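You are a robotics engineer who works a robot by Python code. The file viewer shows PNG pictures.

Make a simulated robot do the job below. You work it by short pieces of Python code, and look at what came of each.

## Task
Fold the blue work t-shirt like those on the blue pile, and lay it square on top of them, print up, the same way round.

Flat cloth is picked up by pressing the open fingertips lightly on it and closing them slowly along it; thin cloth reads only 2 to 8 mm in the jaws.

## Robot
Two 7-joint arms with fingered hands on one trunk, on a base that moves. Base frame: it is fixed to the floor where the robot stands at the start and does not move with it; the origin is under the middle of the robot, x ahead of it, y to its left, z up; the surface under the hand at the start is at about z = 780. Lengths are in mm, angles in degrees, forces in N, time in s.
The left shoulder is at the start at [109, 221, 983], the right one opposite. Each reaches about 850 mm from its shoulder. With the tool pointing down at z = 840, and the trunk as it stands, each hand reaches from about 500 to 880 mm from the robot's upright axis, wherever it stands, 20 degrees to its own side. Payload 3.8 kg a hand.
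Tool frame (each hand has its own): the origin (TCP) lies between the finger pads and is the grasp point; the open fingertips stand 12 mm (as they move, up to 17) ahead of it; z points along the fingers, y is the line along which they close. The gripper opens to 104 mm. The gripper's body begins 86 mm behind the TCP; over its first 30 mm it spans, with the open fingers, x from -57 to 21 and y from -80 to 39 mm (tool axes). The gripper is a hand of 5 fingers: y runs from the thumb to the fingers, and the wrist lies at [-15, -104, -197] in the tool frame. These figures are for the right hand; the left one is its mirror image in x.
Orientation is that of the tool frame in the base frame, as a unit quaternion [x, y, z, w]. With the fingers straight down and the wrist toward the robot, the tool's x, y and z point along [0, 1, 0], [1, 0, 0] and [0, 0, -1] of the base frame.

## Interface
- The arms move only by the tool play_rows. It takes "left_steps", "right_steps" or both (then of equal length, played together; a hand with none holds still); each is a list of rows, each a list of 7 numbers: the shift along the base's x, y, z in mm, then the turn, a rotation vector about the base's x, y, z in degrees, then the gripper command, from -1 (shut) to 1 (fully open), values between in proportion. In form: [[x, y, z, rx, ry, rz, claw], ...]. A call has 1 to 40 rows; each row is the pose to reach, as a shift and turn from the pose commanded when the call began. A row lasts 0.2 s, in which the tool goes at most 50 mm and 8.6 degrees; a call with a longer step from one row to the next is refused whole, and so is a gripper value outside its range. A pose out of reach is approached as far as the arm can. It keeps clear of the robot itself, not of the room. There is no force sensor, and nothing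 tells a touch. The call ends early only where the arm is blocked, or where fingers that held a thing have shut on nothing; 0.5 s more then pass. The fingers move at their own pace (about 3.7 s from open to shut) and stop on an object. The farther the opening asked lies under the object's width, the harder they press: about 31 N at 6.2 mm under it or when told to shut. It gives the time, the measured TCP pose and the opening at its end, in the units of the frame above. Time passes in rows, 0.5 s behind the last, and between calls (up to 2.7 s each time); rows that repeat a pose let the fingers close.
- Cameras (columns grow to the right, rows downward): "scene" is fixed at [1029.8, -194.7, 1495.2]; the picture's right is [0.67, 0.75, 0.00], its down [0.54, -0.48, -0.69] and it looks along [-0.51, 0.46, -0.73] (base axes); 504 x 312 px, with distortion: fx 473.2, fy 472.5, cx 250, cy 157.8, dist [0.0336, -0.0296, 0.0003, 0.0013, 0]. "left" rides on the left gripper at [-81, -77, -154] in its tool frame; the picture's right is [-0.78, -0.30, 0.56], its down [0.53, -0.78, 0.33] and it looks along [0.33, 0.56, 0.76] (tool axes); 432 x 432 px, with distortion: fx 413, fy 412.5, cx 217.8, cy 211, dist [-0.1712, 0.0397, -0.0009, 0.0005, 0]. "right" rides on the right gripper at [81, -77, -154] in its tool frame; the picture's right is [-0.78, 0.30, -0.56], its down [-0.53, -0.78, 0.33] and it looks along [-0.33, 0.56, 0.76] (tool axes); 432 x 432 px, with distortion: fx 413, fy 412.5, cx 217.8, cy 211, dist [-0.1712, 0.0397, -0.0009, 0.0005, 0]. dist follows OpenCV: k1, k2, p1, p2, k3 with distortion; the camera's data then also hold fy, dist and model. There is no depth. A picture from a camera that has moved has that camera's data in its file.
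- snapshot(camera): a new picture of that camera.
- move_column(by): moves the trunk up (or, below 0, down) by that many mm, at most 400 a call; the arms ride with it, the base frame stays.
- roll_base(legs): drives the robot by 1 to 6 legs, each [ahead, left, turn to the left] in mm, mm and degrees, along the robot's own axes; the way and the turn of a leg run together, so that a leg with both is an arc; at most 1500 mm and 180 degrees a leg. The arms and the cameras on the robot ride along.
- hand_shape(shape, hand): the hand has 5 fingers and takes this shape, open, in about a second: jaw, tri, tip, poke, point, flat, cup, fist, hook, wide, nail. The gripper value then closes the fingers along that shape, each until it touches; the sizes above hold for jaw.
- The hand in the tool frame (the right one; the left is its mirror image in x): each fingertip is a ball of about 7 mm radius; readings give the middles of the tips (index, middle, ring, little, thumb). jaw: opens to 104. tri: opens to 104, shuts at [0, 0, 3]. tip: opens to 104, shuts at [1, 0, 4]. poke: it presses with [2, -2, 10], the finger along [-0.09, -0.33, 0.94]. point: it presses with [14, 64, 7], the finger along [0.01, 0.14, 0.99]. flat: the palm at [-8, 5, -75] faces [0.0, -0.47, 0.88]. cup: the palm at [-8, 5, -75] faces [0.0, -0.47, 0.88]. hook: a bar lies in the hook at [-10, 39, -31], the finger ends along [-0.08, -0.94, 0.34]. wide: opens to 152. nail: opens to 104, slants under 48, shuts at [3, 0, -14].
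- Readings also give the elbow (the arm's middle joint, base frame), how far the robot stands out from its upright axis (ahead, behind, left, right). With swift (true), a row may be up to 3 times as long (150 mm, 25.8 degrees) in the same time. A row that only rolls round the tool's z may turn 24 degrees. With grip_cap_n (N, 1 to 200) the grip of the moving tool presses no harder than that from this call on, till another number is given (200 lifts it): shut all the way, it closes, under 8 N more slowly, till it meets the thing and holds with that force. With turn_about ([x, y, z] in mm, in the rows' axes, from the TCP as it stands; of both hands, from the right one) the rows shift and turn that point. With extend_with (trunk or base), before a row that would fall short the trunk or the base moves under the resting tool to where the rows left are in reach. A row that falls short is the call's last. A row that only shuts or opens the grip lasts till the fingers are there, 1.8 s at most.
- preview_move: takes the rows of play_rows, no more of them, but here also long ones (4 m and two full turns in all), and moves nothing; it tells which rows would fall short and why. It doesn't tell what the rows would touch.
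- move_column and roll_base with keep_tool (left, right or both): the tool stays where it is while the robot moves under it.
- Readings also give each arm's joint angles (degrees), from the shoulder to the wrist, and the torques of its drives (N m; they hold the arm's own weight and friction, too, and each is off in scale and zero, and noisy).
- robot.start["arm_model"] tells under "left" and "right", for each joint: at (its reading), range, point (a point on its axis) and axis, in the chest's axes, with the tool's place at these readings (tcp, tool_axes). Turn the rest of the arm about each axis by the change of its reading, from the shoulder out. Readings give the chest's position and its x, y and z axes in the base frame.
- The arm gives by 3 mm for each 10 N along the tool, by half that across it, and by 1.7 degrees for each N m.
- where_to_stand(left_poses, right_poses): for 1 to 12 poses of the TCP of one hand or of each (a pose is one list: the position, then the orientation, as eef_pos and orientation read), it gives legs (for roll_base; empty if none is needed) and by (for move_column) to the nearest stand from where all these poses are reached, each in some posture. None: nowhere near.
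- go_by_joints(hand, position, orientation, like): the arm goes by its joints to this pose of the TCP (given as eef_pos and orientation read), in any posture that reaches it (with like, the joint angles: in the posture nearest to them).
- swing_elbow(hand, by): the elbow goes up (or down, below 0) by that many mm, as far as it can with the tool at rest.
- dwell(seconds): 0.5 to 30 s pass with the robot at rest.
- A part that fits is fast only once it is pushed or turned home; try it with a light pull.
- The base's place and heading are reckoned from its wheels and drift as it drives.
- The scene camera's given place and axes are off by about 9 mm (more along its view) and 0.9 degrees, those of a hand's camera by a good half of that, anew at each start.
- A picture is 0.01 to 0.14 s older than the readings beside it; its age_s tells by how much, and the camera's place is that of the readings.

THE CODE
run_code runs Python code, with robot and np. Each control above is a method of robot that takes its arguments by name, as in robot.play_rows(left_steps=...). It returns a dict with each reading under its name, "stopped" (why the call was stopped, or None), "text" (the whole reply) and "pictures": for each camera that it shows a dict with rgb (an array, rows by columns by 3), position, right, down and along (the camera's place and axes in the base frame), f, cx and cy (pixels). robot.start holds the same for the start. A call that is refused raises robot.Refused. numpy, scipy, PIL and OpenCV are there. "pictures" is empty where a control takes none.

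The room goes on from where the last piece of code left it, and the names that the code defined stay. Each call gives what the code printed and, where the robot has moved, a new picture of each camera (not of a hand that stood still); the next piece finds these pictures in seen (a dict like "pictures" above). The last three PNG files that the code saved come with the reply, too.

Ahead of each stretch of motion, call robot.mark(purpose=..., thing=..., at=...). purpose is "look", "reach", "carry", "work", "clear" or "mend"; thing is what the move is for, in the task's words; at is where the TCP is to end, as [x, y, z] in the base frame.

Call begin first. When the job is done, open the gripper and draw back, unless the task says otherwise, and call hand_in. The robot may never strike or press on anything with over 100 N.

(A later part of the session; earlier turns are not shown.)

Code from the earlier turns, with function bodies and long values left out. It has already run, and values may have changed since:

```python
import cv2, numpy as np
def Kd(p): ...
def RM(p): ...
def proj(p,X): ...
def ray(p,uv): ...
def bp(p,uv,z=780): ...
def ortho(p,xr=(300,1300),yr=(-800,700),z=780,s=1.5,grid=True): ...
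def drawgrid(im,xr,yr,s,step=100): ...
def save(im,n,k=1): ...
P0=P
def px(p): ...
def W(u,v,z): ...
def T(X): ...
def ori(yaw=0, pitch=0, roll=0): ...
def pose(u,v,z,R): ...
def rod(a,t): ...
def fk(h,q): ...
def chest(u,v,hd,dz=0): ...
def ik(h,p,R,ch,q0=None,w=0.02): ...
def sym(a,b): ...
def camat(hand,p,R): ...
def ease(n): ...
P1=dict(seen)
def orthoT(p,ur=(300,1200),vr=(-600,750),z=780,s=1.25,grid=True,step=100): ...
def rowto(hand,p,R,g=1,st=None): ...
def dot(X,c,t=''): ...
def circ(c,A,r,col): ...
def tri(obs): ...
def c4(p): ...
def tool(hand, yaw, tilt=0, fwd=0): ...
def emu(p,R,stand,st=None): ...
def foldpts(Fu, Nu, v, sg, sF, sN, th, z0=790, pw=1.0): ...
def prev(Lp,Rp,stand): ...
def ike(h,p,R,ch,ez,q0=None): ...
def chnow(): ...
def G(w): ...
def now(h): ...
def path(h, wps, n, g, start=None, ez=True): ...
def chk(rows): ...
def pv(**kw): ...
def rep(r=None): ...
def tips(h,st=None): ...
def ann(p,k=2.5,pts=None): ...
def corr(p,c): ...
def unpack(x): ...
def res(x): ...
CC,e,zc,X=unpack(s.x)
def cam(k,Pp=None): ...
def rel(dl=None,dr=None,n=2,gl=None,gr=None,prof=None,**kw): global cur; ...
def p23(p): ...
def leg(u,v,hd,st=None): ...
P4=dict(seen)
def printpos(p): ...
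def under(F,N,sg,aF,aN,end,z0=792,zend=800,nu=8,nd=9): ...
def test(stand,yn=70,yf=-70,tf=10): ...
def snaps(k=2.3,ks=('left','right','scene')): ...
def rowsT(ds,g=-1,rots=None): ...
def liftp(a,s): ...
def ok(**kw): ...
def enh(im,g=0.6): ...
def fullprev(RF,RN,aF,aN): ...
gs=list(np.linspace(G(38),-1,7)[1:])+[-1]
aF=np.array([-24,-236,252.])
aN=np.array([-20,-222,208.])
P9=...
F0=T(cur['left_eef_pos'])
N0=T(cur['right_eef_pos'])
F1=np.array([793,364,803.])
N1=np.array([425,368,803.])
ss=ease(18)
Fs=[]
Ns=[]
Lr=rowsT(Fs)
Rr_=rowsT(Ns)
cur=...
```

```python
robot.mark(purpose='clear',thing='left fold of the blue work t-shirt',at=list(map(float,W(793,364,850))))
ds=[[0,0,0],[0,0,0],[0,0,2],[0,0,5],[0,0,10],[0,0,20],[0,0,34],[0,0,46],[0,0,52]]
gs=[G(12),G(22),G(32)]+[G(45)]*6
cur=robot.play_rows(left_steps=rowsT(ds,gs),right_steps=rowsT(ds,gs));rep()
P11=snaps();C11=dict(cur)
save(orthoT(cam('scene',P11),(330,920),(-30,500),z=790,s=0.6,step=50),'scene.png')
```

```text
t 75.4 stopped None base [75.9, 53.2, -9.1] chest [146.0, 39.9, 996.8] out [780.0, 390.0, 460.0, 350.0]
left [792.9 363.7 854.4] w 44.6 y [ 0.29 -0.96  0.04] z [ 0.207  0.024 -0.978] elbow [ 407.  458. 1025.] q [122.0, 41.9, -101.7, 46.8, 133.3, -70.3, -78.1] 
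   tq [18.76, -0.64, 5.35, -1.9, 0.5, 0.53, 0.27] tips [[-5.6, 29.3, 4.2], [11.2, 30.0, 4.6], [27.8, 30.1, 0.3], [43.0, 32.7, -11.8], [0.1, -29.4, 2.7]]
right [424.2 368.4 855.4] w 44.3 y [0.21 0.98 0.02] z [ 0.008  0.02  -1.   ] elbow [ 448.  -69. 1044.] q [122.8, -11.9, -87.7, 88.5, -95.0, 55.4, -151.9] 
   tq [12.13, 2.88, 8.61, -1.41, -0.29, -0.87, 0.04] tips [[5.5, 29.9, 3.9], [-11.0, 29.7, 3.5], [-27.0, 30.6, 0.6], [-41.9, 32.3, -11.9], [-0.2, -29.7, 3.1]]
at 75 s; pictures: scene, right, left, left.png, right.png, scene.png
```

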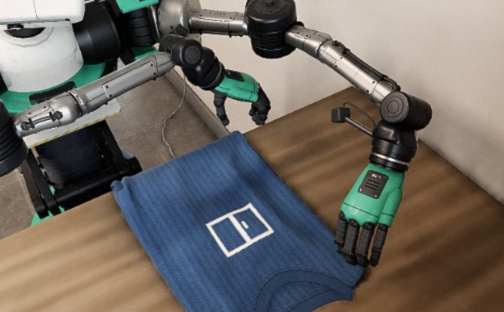

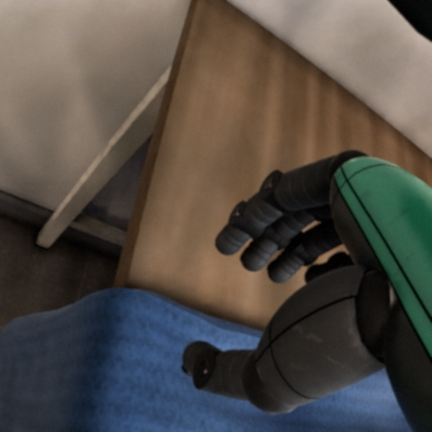

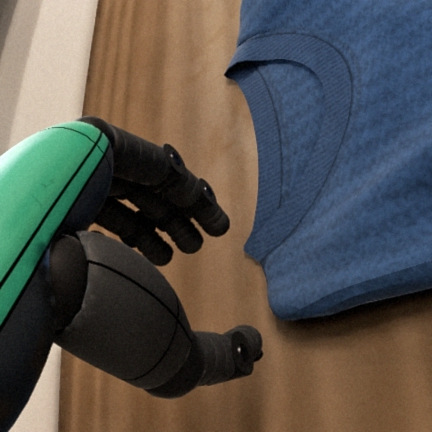

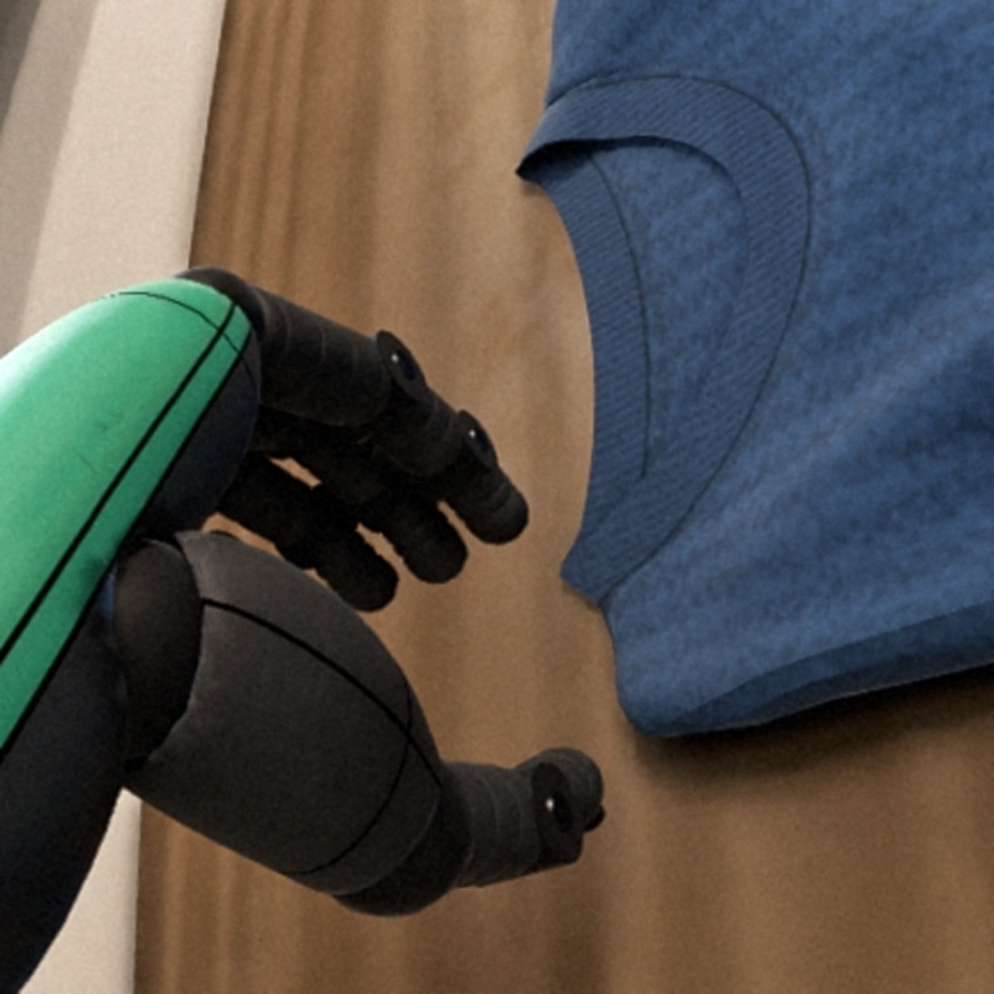

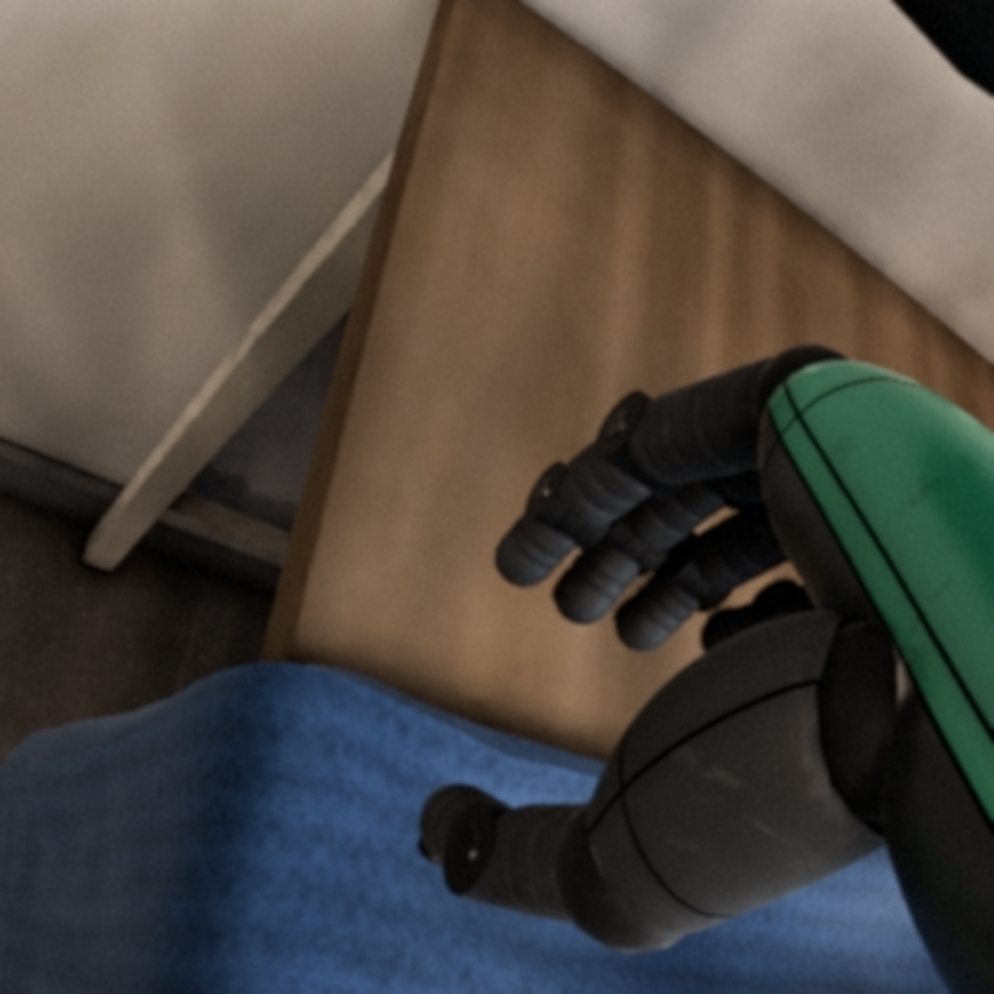

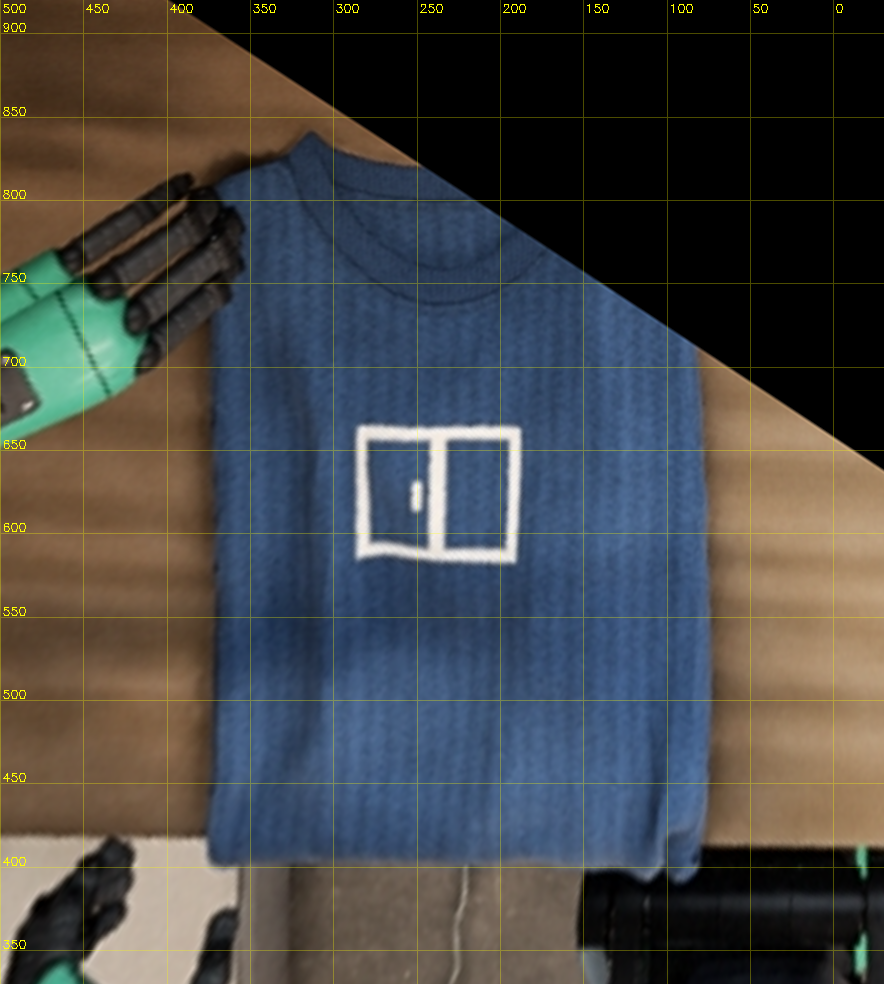

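```python
Ps=[P4['scene'],P0['scene']]
p=corr(P4['scene'],CC['scene'])
save(P4['scene']['rgb'][100:260,0:170],'a.png',5)
# picture after lowering hem: base arc points
arc=[[103,149],[120,153],[135,163],[143,175]]
for z in(100,200,300,350):
    X=bp(p,arc,z)[:,:2]-[-164.3,25.3];print(z,X.round(0).tolist(),np.linalg.norm(X,axis=1).round(0))
    X=bp(corr(P0['scene'],CC['scene']),px([[250,430],[290,440],[330,455],[0,590],[15,530]]),z)[:,:2]-[2.7,0.4];print('   ',X.round(0).tolist(),np.linalg.norm(X,axis=1).round(0))
# pile from left camera
for nm,a,b in(('collarL',[430,158],[515,248]),('collarR',[735,262],[497,85]),('corner',[283,160],[548,292]),('print',[467,512],[718,47])):
    X,e=tri([(cam('right',P1),c4(a)),(cam('left',P9),p23(b))]);print(nm,T(X).round(0),e)
save(P9['left']['rgb'][0:160,170:432],'b.png',4)
```

```text
100 [[-230.0, 275.0], [-162.0, 314.0], [-73.0, 328.0], [4.0, 315.0]] [358. 353. 336. 315.]
    [[-294.0, 224.0], [-233.0, 259.0], [-164.0, 288.0], [-264.0, -189.0], [-353.0, -130.0]] [370. 349. 332. 325. 376.]
200 [[-128.0, 240.0], [-65.0, 276.0], [18.0, 289.0], [89.0, 277.0]] [272. 284. 290. 291.]
    [[-199.0, 194.0], [-143.0, 227.0], [-78.0, 254.0], [-172.0, -189.0], [-254.0, -134.0]] [279. 268. 266. 256. 287.]
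300 [[-26.0, 205.0], [32.0, 238.0], [109.0, 250.0], [174.0, 239.0]] [206. 240. 273. 296.]
    [[-105.0, 165.0], [-52.0, 195.0], [7.0, 220.0], [-79.0, -190.0], [-155.0, -139.0]] [195. 202. 220. 206. 208.]
350 [[25.0, 187.0], [81.0, 219.0], [154.0, 231.0], [217.0, 220.0]] [189. 234. 278. 309.]
    [[-57.0, 150.0], [-7.0, 179.0], [50.0, 202.0], [-33.0, -190.0], [-106.0, -141.0]] [160. 179. 208. 193. 176.]
collarL [ 959. -223.  822.] [[-0.6, 1.8], [-2.2, 0.2]]
collarR [ 960. -369.  824.] [[-0.6, 1.8], [-2.1, 0.2]]
corner [ 921. -161.  838.] [[-0.3, 1.1], [-1.4, 0.1]]
print [ 789. -246.  839.] [[-0.9, 2.1], [-2.8, 0.2]]
at 75 s; pictures: a.png, b.png
```

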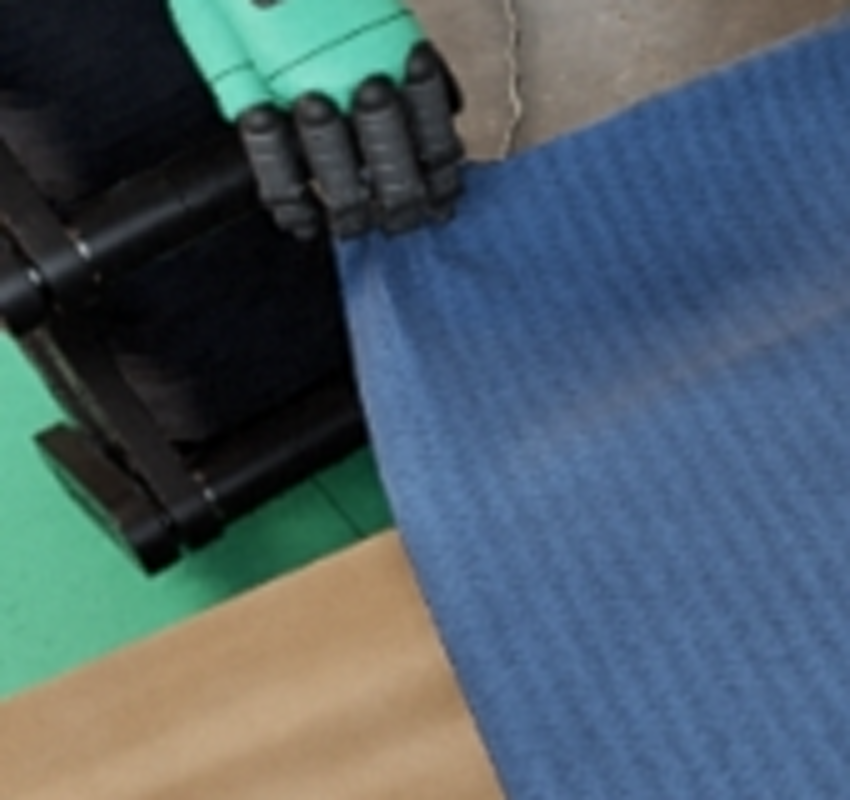

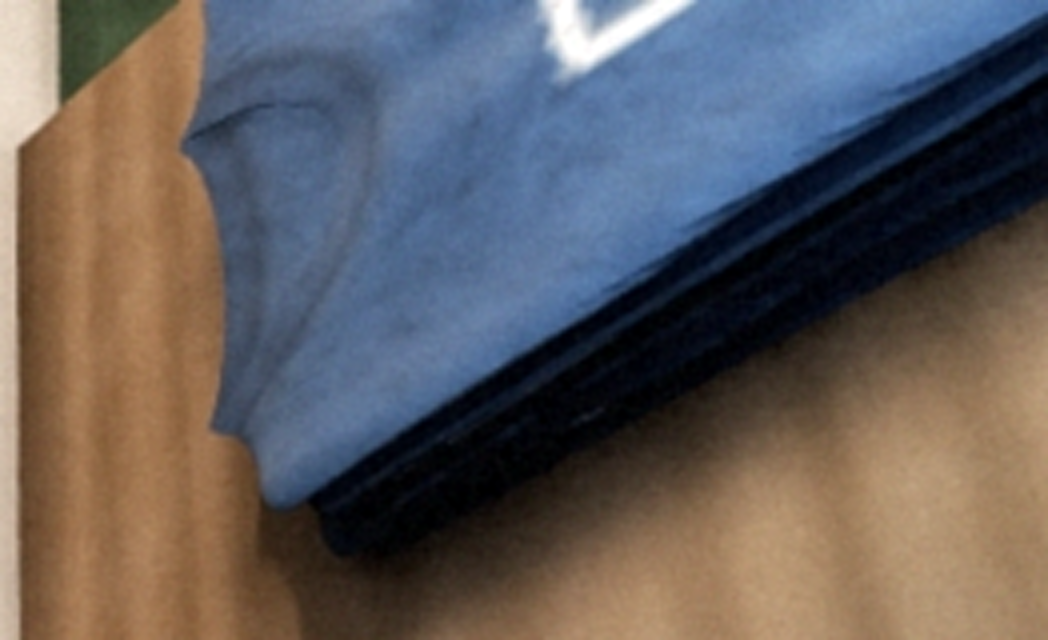

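```python
def tl(f):return tool('left',-8,0,f)
def tr(f):return tool('right',8,0,f)
def both(seq,hw=107):
    return [(W(u,v+hw,z),tl(f)) for u,v,z,f in seq],[(W(u,v-hw,z),tr(f)) for u,v,z,f in seq]
S2=(-5,25,0)
seq=[(483,221,850,0),(483,221,797,0),(540,221,880,10),(620,221,970,25),(700,221,1060,40),(790,221,1150,52),(800,200,1190,56),(800,100,1200,58),(800,0,1200,58)]
Lp,Rp=both(seq)
Lp=[(W(640,350,870),tool('left',-45,6))]+Lp;Rp=[(W(450,250,865),tool('right',45))]+Rp
print(prev(Lp,Rp,S2))
for S3 in[(80,-280,0),(90,-250,0),(100,-250,0),(110,-230,-3)]:
  for umax in(980,1000):
    seq=[(700,-200,1000,30),(890,-300,1200,58),(umax,-303,1185,62),(900,-303,1095,55),(800,-303,1005,42),(700,-303,915,28),(622,-303,858,15)]
    print(S3,umax,prev(*both(seq),S3))
```

```text
every row is in reach
(80, -280, 0) 980 every row is in reach
(80, -280, 0) 1000 left hand would fall short: row 3 (row 3: the arm is stretched; short by 11.0 mm and 0.0 degrees; the last pose is in reach with the trunk moved by 50.0 mm; with extend_with the robot looks for a place from which the rows are in r | right hand would fall short: row 3 (row 3: the arm is stretched; short by 8.0 mm and 0.0 degrees; another posture of the arm reaches the last pose; with extend_with the robot looks for a place from which the rows are in reach)
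(90, -250, 0) 980 every row is in reach
(90, -250, 0) 1000 left hand would fall short: row 3 (row 3: the arm is stretched; short by 6.0 mm and 0.0 degrees; the last pose is in reach with the trunk moved by 50.0 mm; with extend_with the robot looks for a place from which the rows are in re
(100, -250, 0) 980 every row is in reach
(100, -250, 0) 1000 every row is in reach
(110, -230, -3) 980 every row is in reach
(110, -230, -3) 1000 every row is in reach
at 75 s; pictures: scene
```

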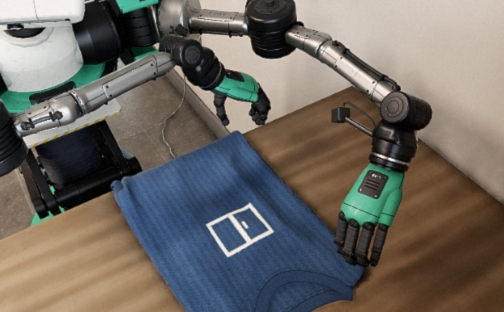

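```python
robot.mark(purpose='reach',thing='middle of the blue work t-shirt, for the half fold',at=list(map(float,W(483,114,797))))
cur=robot.roll_base(legs=[leg(*S2)]);print(cur['stopped'],T(np.r_[cur['robot x, y, heading'][:2],0]).round(0),cur['robot x, y, heading'][2],cur['stands out'])
Lr=path('left',[(W(600,330,858),tool('left',-42,6)),(W(483,328,842),tl(0))],13,G(45))
Rr_=path('right',[(W(420,200,862),tool('right',45)),(W(480,116,842),tr(0))],13,G(45))
if ok(left_steps=Lr,right_steps=Rr_):
    cur=robot.play_rows(left_steps=Lr,right_steps=Rr_);rep()
    P12=snaps();C12=dict(cur)
```

```text
None [-6. 26.  0.] -9.2 [780.0, 370.0, 460.0, 320.0]
every row is in reach [(23.0, 6.6), (24.0, 7.6)]
t 80.1 stopped None base [-1.6, 27.0, -9.2] chest [71.1, 12.7, 996.6] out [550.0, 370.0, 580.0, 320.0]
left [482.6 327.4 843.5] w 44.6 y [ 0.99 -0.14  0.  ] z [ 0.001  0.001 -1.   ] elbow [114. 539. 976.] q [142.3, 94.8, -109.3, 133.1, 77.0, -69.3, 33.3] 
   tq [6.94, -4.95, 6.3, -1.97, -0.4, 0.64, 0.17] tips [[-5.6, 29.3, 4.2], [11.2, 30.0, 4.6], [27.8, 30.1, 0.3], [43.0, 32.7, -11.8], [0.1, -29.4, 2.7]]
right [479.3 115.7 843. ] w 44.3 y [ 0.99  0.14 -0.  ] z [-0.001  0.006 -1.   ] elbow [ 377. -241. 1083.] q [131.4, 14.3, -97.3, 112.0, -109.3, 80.6, -86.9] 
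   tq [12.65, 0.91, 7.46, -3.39, -0.85, -0.15, -0.05] tips [[5.5, 29.9, 3.9], [-11.0, 29.7, 3.5], [-27.0, 30.6, 0.6], [-41.9, 32.3, -11.9], [-0.2, -29.7, 3.1]]
at 80 s; pictures: scene, right, left, left.png, right.png, scene.png
```

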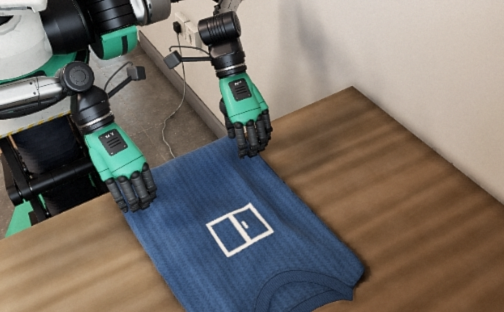

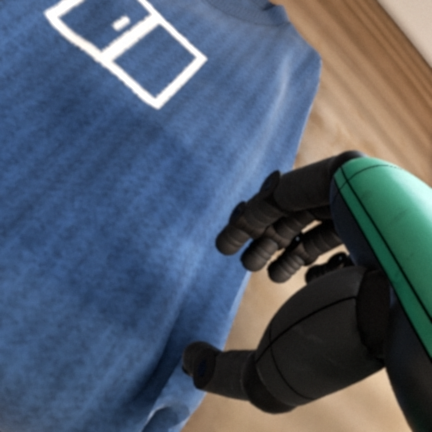

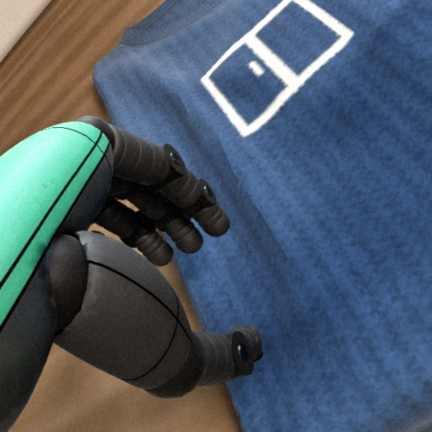

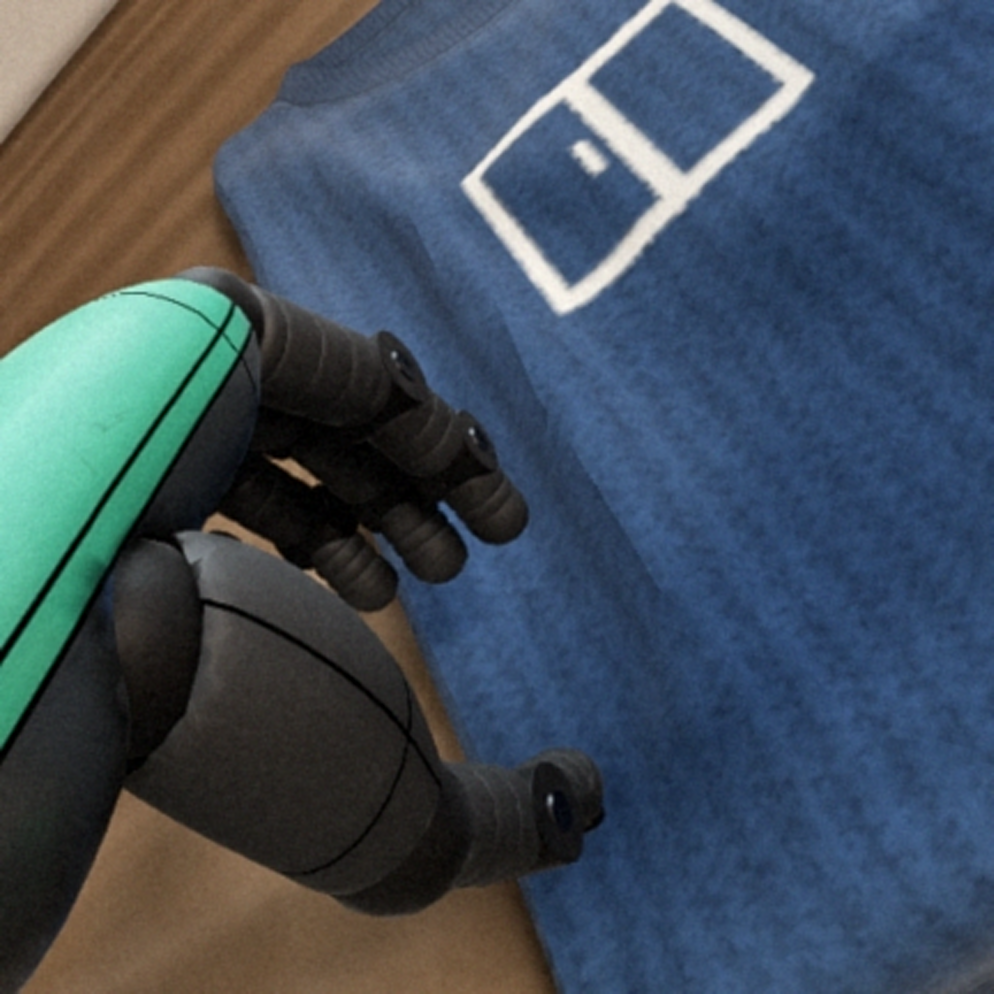

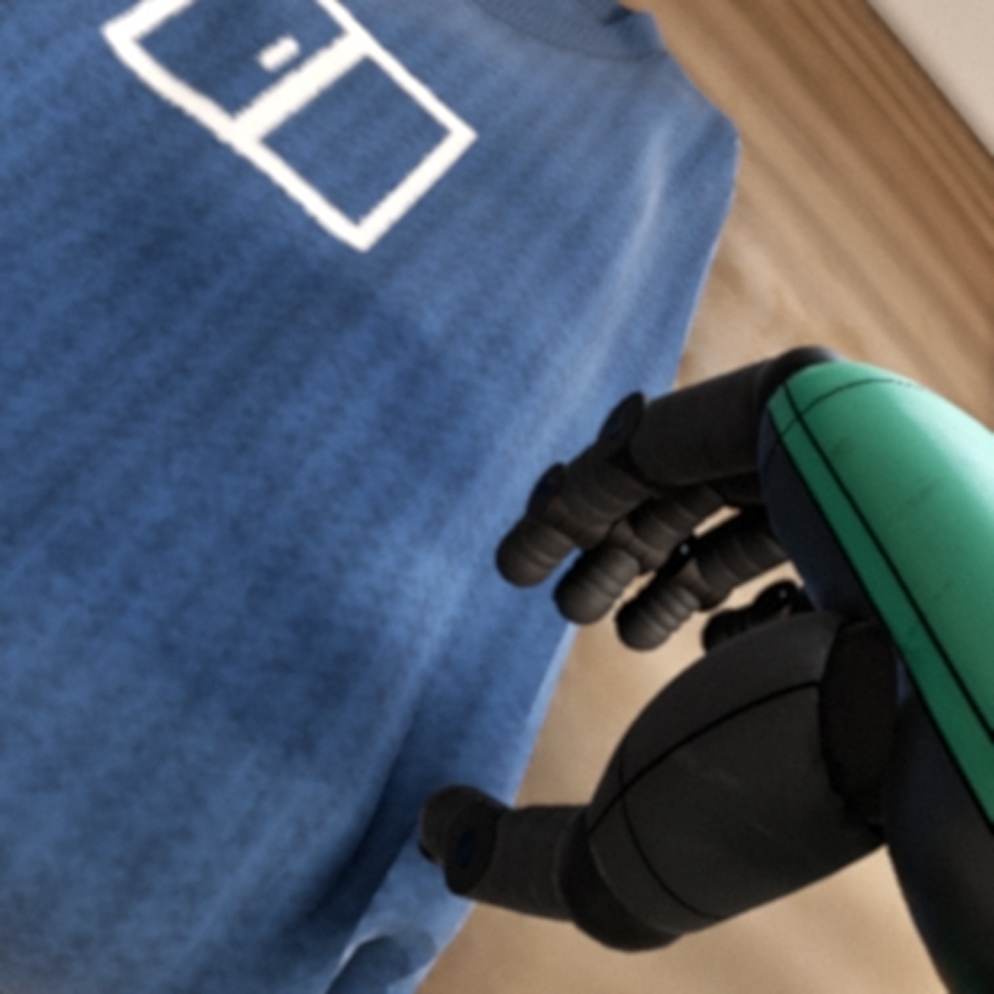

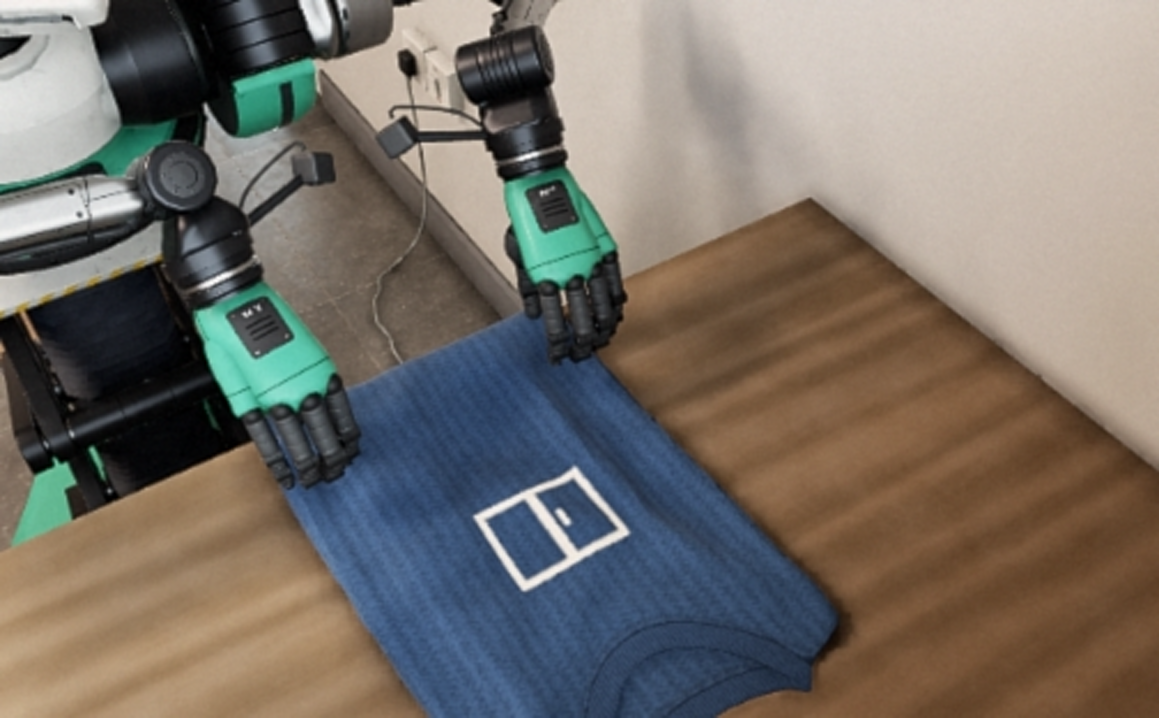

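```python
cl,cr,cs=cam('left',P12),cam('right',P12),cam('scene',P12)
for nm,ob in dict(BL=[(cl,[565,313]),(cr,[101,33]),(cs,[575,466])],BR=[(cl,[817,76]),(cr,[364,252]),(cs,[473,518])],TL=[(cl,[461,184]),(cs,[630,529])],TR=[(cr,[478,136]),(cs,[524,592])],
   colL=[(cl,[288,68]),(cs,[811,690])]).items():
    X,e=tri([(c,p23(p)) for c,p in ob]);print(nm,T(X).round(0),e)
print('left edge',T(bp(cl,p23([[213,170],[255,280],[400,600],[465,755],[555,990]]),795)).round(0).tolist())
print('right edge',T(bp(cr,p23([[740,140],[680,380],[578,630],[515,800],[420,990]]),788)).round(0).tolist())
print('print L cam',T(bp(cl,p23([[565,313],[817,76]]),800)).round(0).tolist(),'R cam',T(bp(cr,p23([[101,33],[364,252]]),800)).round(0).tolist())
save(np.hstack([orthoT(cl,(400,860),(180,400),z=797,s=0.5,step=50),orthoT(cr,(400,860),(40,300),z=793,s=0.5,step=50)]),'o.png')
```

```text
BL [585. 287. 791.] [[-0.7, 2.9], [4.5, 1.9], [0.3, -0.6]]
BR [587. 191. 794.] [[-1.2, 3.2], [4.6, 2.7], [0.8, -0.7]]
TL [663. 287. 793.] [[0.4, -0.2], [0.2, -0.1]]
TR [665. 190. 790.] [[1.5, 2.4], [1.1, -0.6]]
colL [840. 320. 783.] [[1.4, -0.6], [0.8, -0.6]]
left edge [[801.0, 374.0, 795.0], [710.0, 375.0, 795.0], [543.0, 372.0, 795.0], [492.0, 372.0, 795.0], [430.0, 376.0, 795.0]]
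right edge [[806.0, 105.0, 788.0], [649.0, 82.0, 788.0], [538.0, 78.0, 788.0], [484.0, 74.0, 788.0], [430.0, 76.0, 788.0]]
print L cam [[578.0, 285.0, 800.0], [582.0, 191.0, 800.0]] R cam [[576.0, 286.0, 800.0], [580.0, 194.0, 800.0]]
at 80 s; pictures: o.png
```

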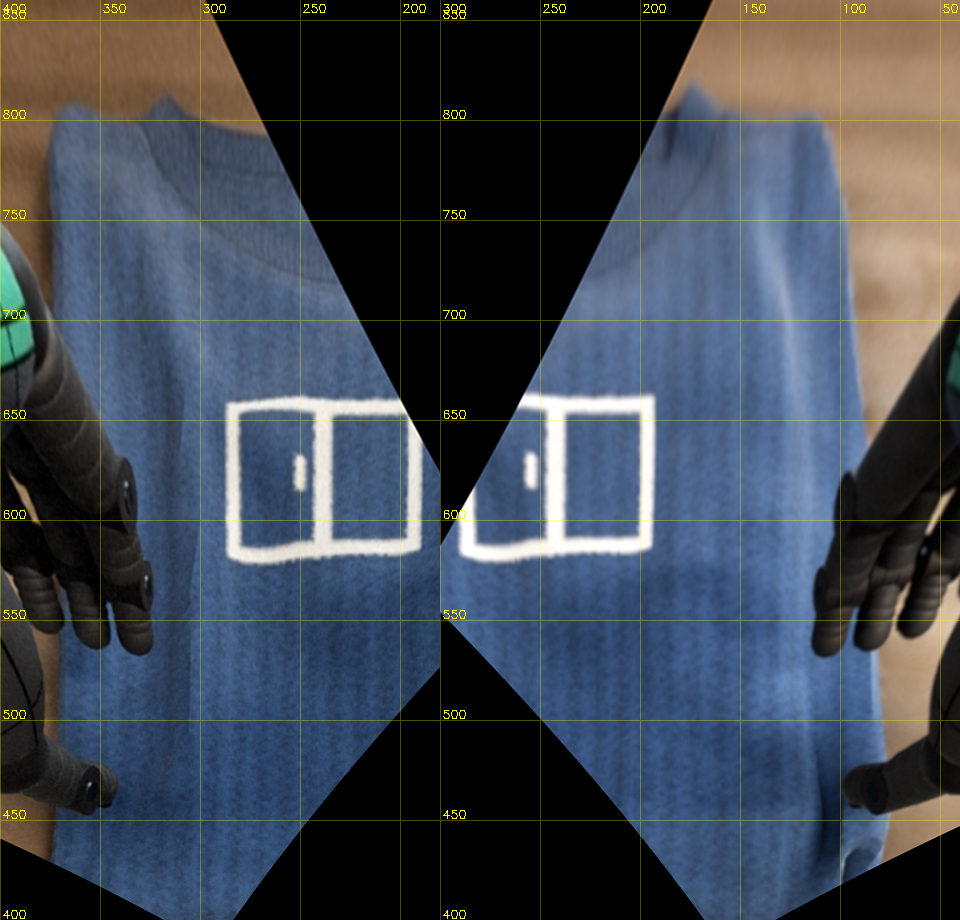

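```python
GL=(474,334);GR=(474,117)
Lr=path('left',[(W(*GL,815),tl(1)),(W(*GL,794),tl(1))],5,G(45))
Rr_=path('right',[(W(*GR,815),tr(1)),(W(*GR,795),tr(1))],5,G(45))
if ok(left_steps=Lr,right_steps=Rr_):
    cur=robot.play_rows(left_steps=Lr,right_steps=Rr_);rep()
```

```text
every row is in reach [(12.0, 0.4), (12.0, 0.4)]
t 81.6 stopped None base [-1.7, 27.0, -9.2] chest [71.1, 12.5, 995.2] out [550.0, 370.0, 580.0, 320.0]
left [473.4 333.6 795.2] w 44.6 y [ 0.99 -0.14  0.02] z [ 0.02   0.003 -1.   ] elbow [ 90. 537. 954.] q [143.2, 100.5, -118.8, 136.3, 68.7, -63.6, 32.7] 
   tq [4.78, -5.05, 5.16, -1.01, -0.37, 0.43, 0.19] tips [[-5.6, 29.3, 4.2], [11.2, 30.0, 4.6], [27.8, 30.1, 0.3], [43.0, 32.7, -11.8], [0.3, -31.1, 2.8]]
right [473.9 116.9 796. ] w 44.3 y [0.99 0.14 0.02] z [ 0.017  0.003 -1.   ] elbow [ 384. -233. 1068.] q [129.2, 12.5, -102.6, 114.1, -115.3, 78.2, -81.0] 
   tq [11.19, 0.51, 5.72, -2.39, -0.52, -0.12, 0.07] tips [[5.5, 29.9, 3.9], [-11.0, 29.7, 3.5], [-27.0, 30.6, 0.6], [-41.9, 32.3, -11.9], [-0.2, -29.7, 3.1]]
at 82 s; pictures: scene, right, left
```

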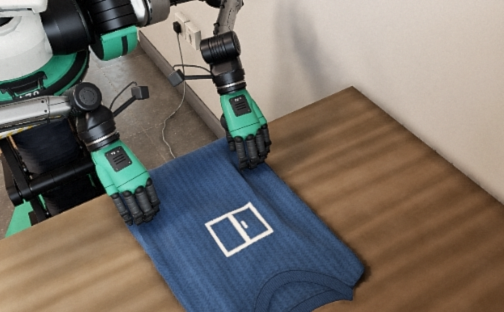

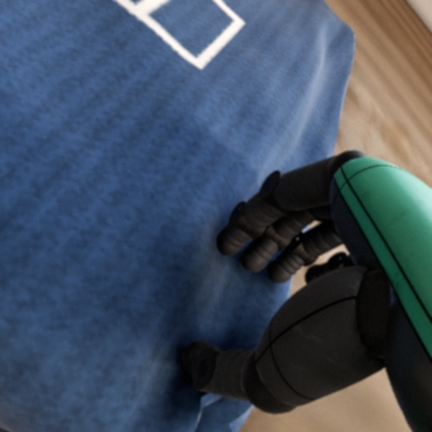

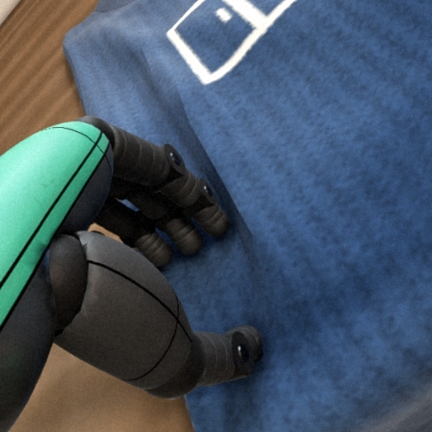

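```python
gs=[G(45)]+list(np.linspace(G(45),-1,8)[1:])+[-1]
rel((0,0,-2.7),(0,0,-2.7),len(gs),gs,gs,prof=np.ones(len(gs)));rep()
P13=snaps()
```

```text
t 84.5 stopped None base [-1.6, 27.1, -9.2] chest [71.0, 12.4, 995.1] out [530.0, 370.0, 580.0, 320.0]
left [474.  334.3 794.2] w 5.8 y [ 0.99 -0.14  0.02] z [ 0.024  0.002 -1.   ] elbow [ 90. 537. 954.] q [143.0, 100.7, -118.8, 136.3, 68.3, -63.2, 32.8] 
   tq [2.81, -4.34, 3.21, -0.46, -0.02, -0.09, 0.13] tips [[-7.5, 9.8, 3.9], [10.6, 10.1, 3.2], [28.3, 5.7, 1.4], [42.6, 6.7, -11.1], [-1.5, -1.2, -1.2]]
right [473.4 117.5 793.1] w 5.4 y [0.99 0.14 0.02] z [ 0.024 -0.001 -1.   ] elbow [ 384. -231. 1068.] q [129.2, 12.1, -103.0, 114.2, -116.0, 78.2, -80.5] 
   tq [11.8, 1.4, 6.16, -1.89, -0.23, 0.26, -0.07] tips [[10.0, 8.2, 3.2], [-11.7, 9.7, 3.5], [-27.0, 6.4, 0.6], [-42.5, 8.4, -12.2], [-0.6, 3.6, -3.0]]
at 86 s; pictures: scene, right, left, left.png, right.png, scene.png
```

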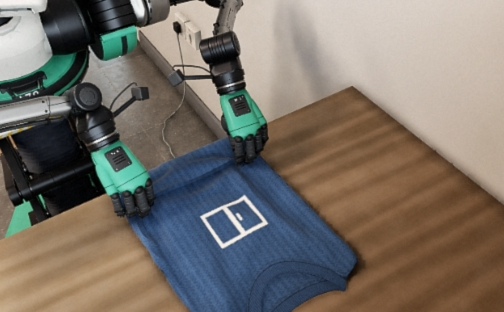

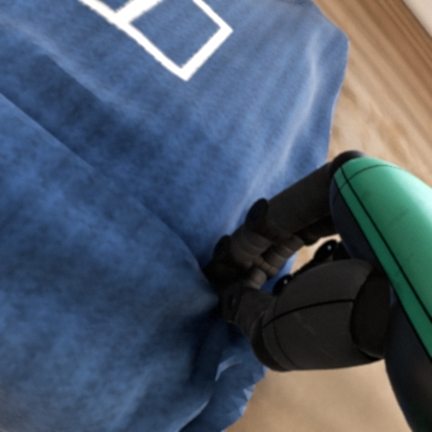

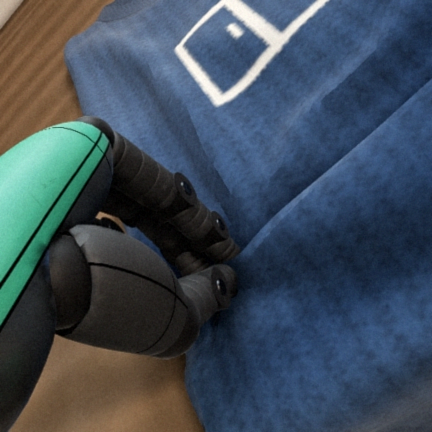

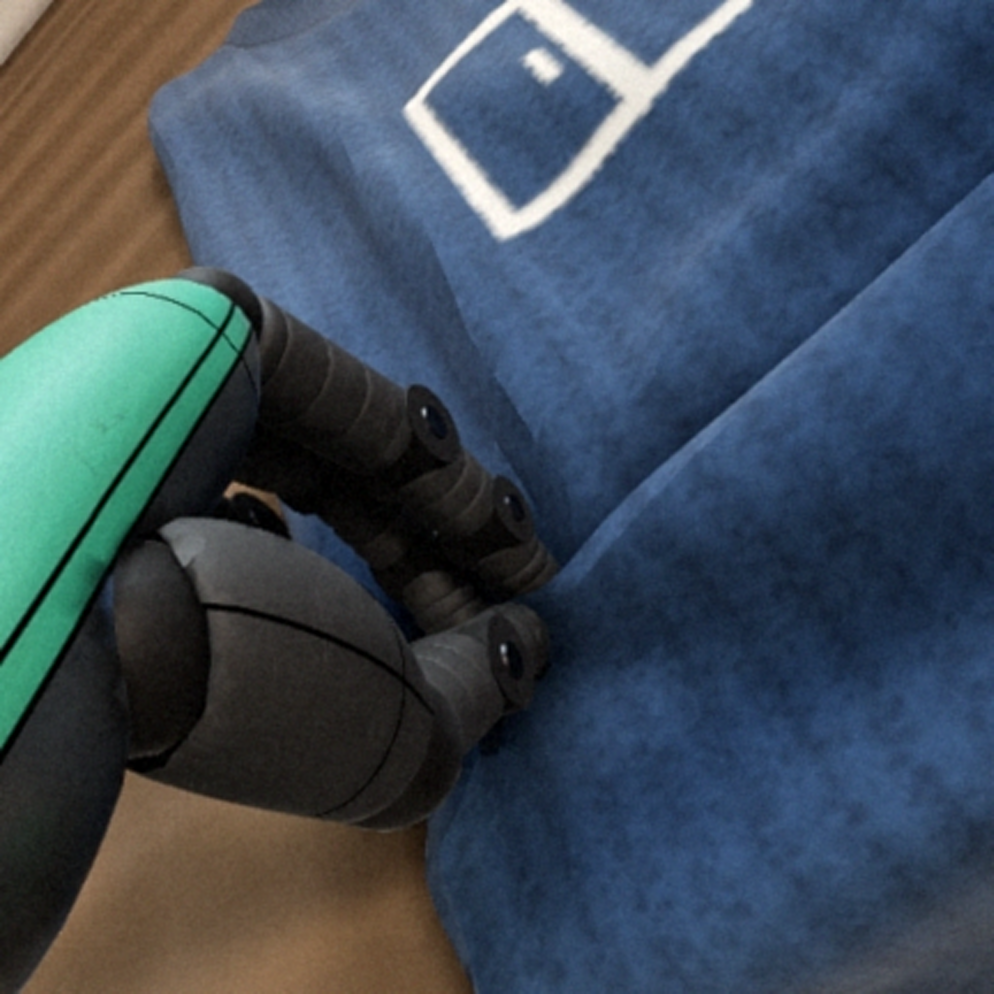

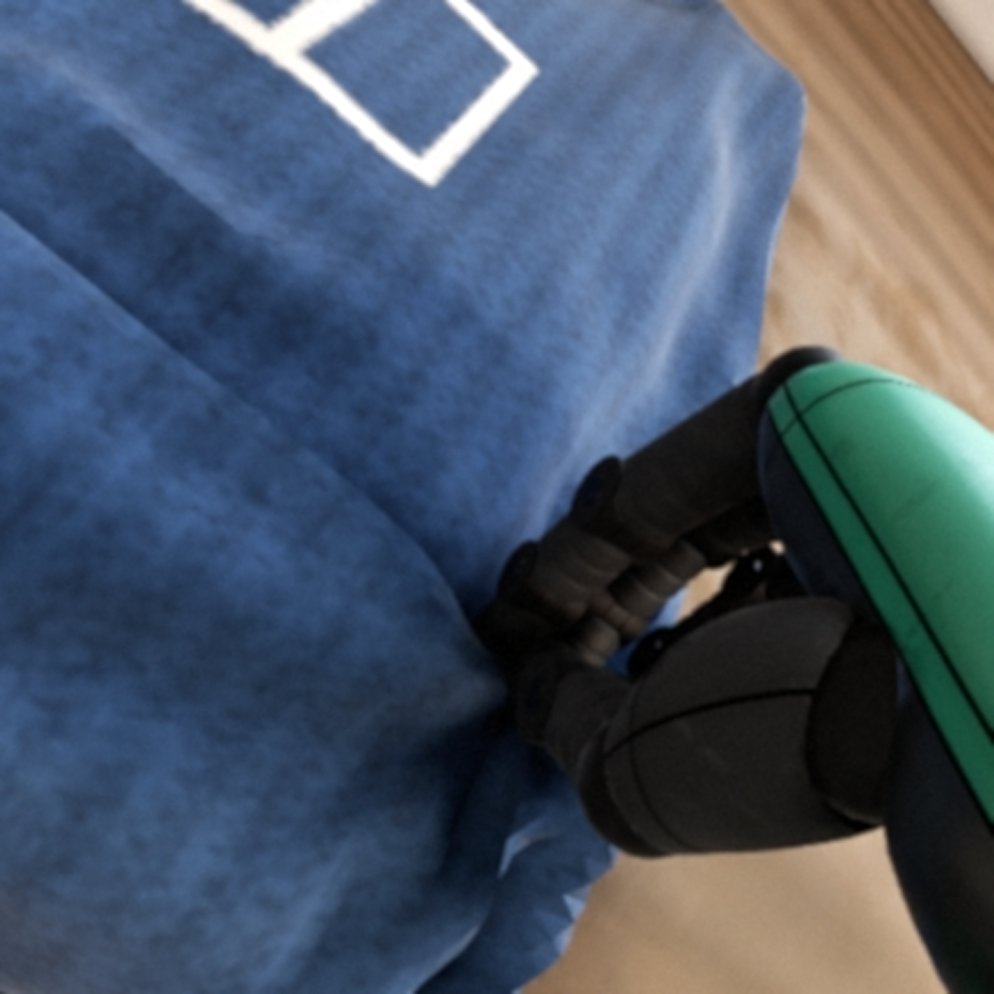

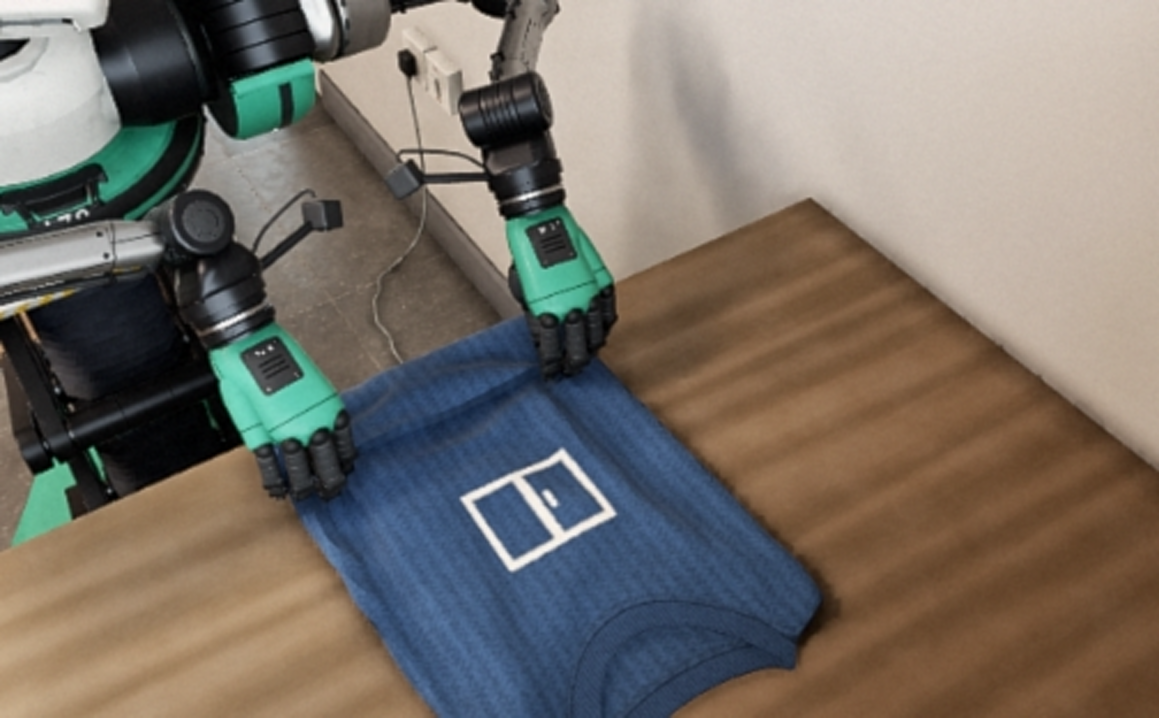

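```python
HW=109.0
def bothc(seq,hw=None):
    hw=hw or HW
    return [(W(u,v+hw,z),tl(f)) for u,v,z,f in seq],[(W(u,v-hw,z),tr(f)) for u,v,z,f in seq]
seq=[(505,225.5,840,5),(600,225.5,950,22),(700,225.5,1060,38),(780,225.5,1145,50),(800,225.5,1195,56)]
Lp,Rp=bothc(seq)
Lr=path('left',Lp,22,-1,start=(W(474,334,791.3),tl(1)));Rr_=path('right',Rp,22,-1,start=(W(474,117,792.3),tr(1)))
if ok(left_steps=Lr,right_steps=Rr_):
    robot.mark(purpose='work',thing='fold the blue work t-shirt in half',at=list(map(float,Rp[-1][0])))
    cur=robot.play_rows(left_steps=Lr,right_steps=Rr_);rep()
    P14=snaps()
```

```text
every row is in reach [(30.0, 3.3), (30.0, 3.3)]
t 91.5 stopped None base [-1.6, 27.0, -9.2] chest [71.5, 12.7, 996.5] out [830.0, 370.0, 490.0, 320.0]
left [ 799.2  334.7 1194.6] w 0.0 y [ 0.55 -0.08  0.83] z [ 0.822 -0.114 -0.558] elbow [ 284.  450. 1094.] q [144.0, 50.0, -101.7, 67.9, 73.9, -20.7, 28.2] 
   tq [16.57, -3.48, 6.85, -2.74, -0.32, 1.2, 0.18] tips [[-6.7, 8.3, 5.0], [12.3, 6.4, 4.5], [28.2, 0.7, 0.9], [42.5, 2.5, -12.4], [0.2, -0.1, -0.5]]
right [ 799.5  116.5 1193.8] w 1.1 y [0.56 0.08 0.83] z [ 0.821  0.11  -0.561] elbow [ 360. -153. 1120.] q [139.2, -3.1, -95.2, 45.2, -142.5, 43.7, -109.3] 
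   tq [17.63, 4.14, 4.95, -3.37, -0.93, -0.5, 0.06] tips [[6.8, 7.7, 4.0], [-11.6, 10.5, 4.4], [-27.6, 3.1, 0.2], [-42.0, 3.7, -11.9], [-2.6, 3.9, -1.6]]
at 92 s; pictures: scene, right, left, left.png, right.png, scene.png
```

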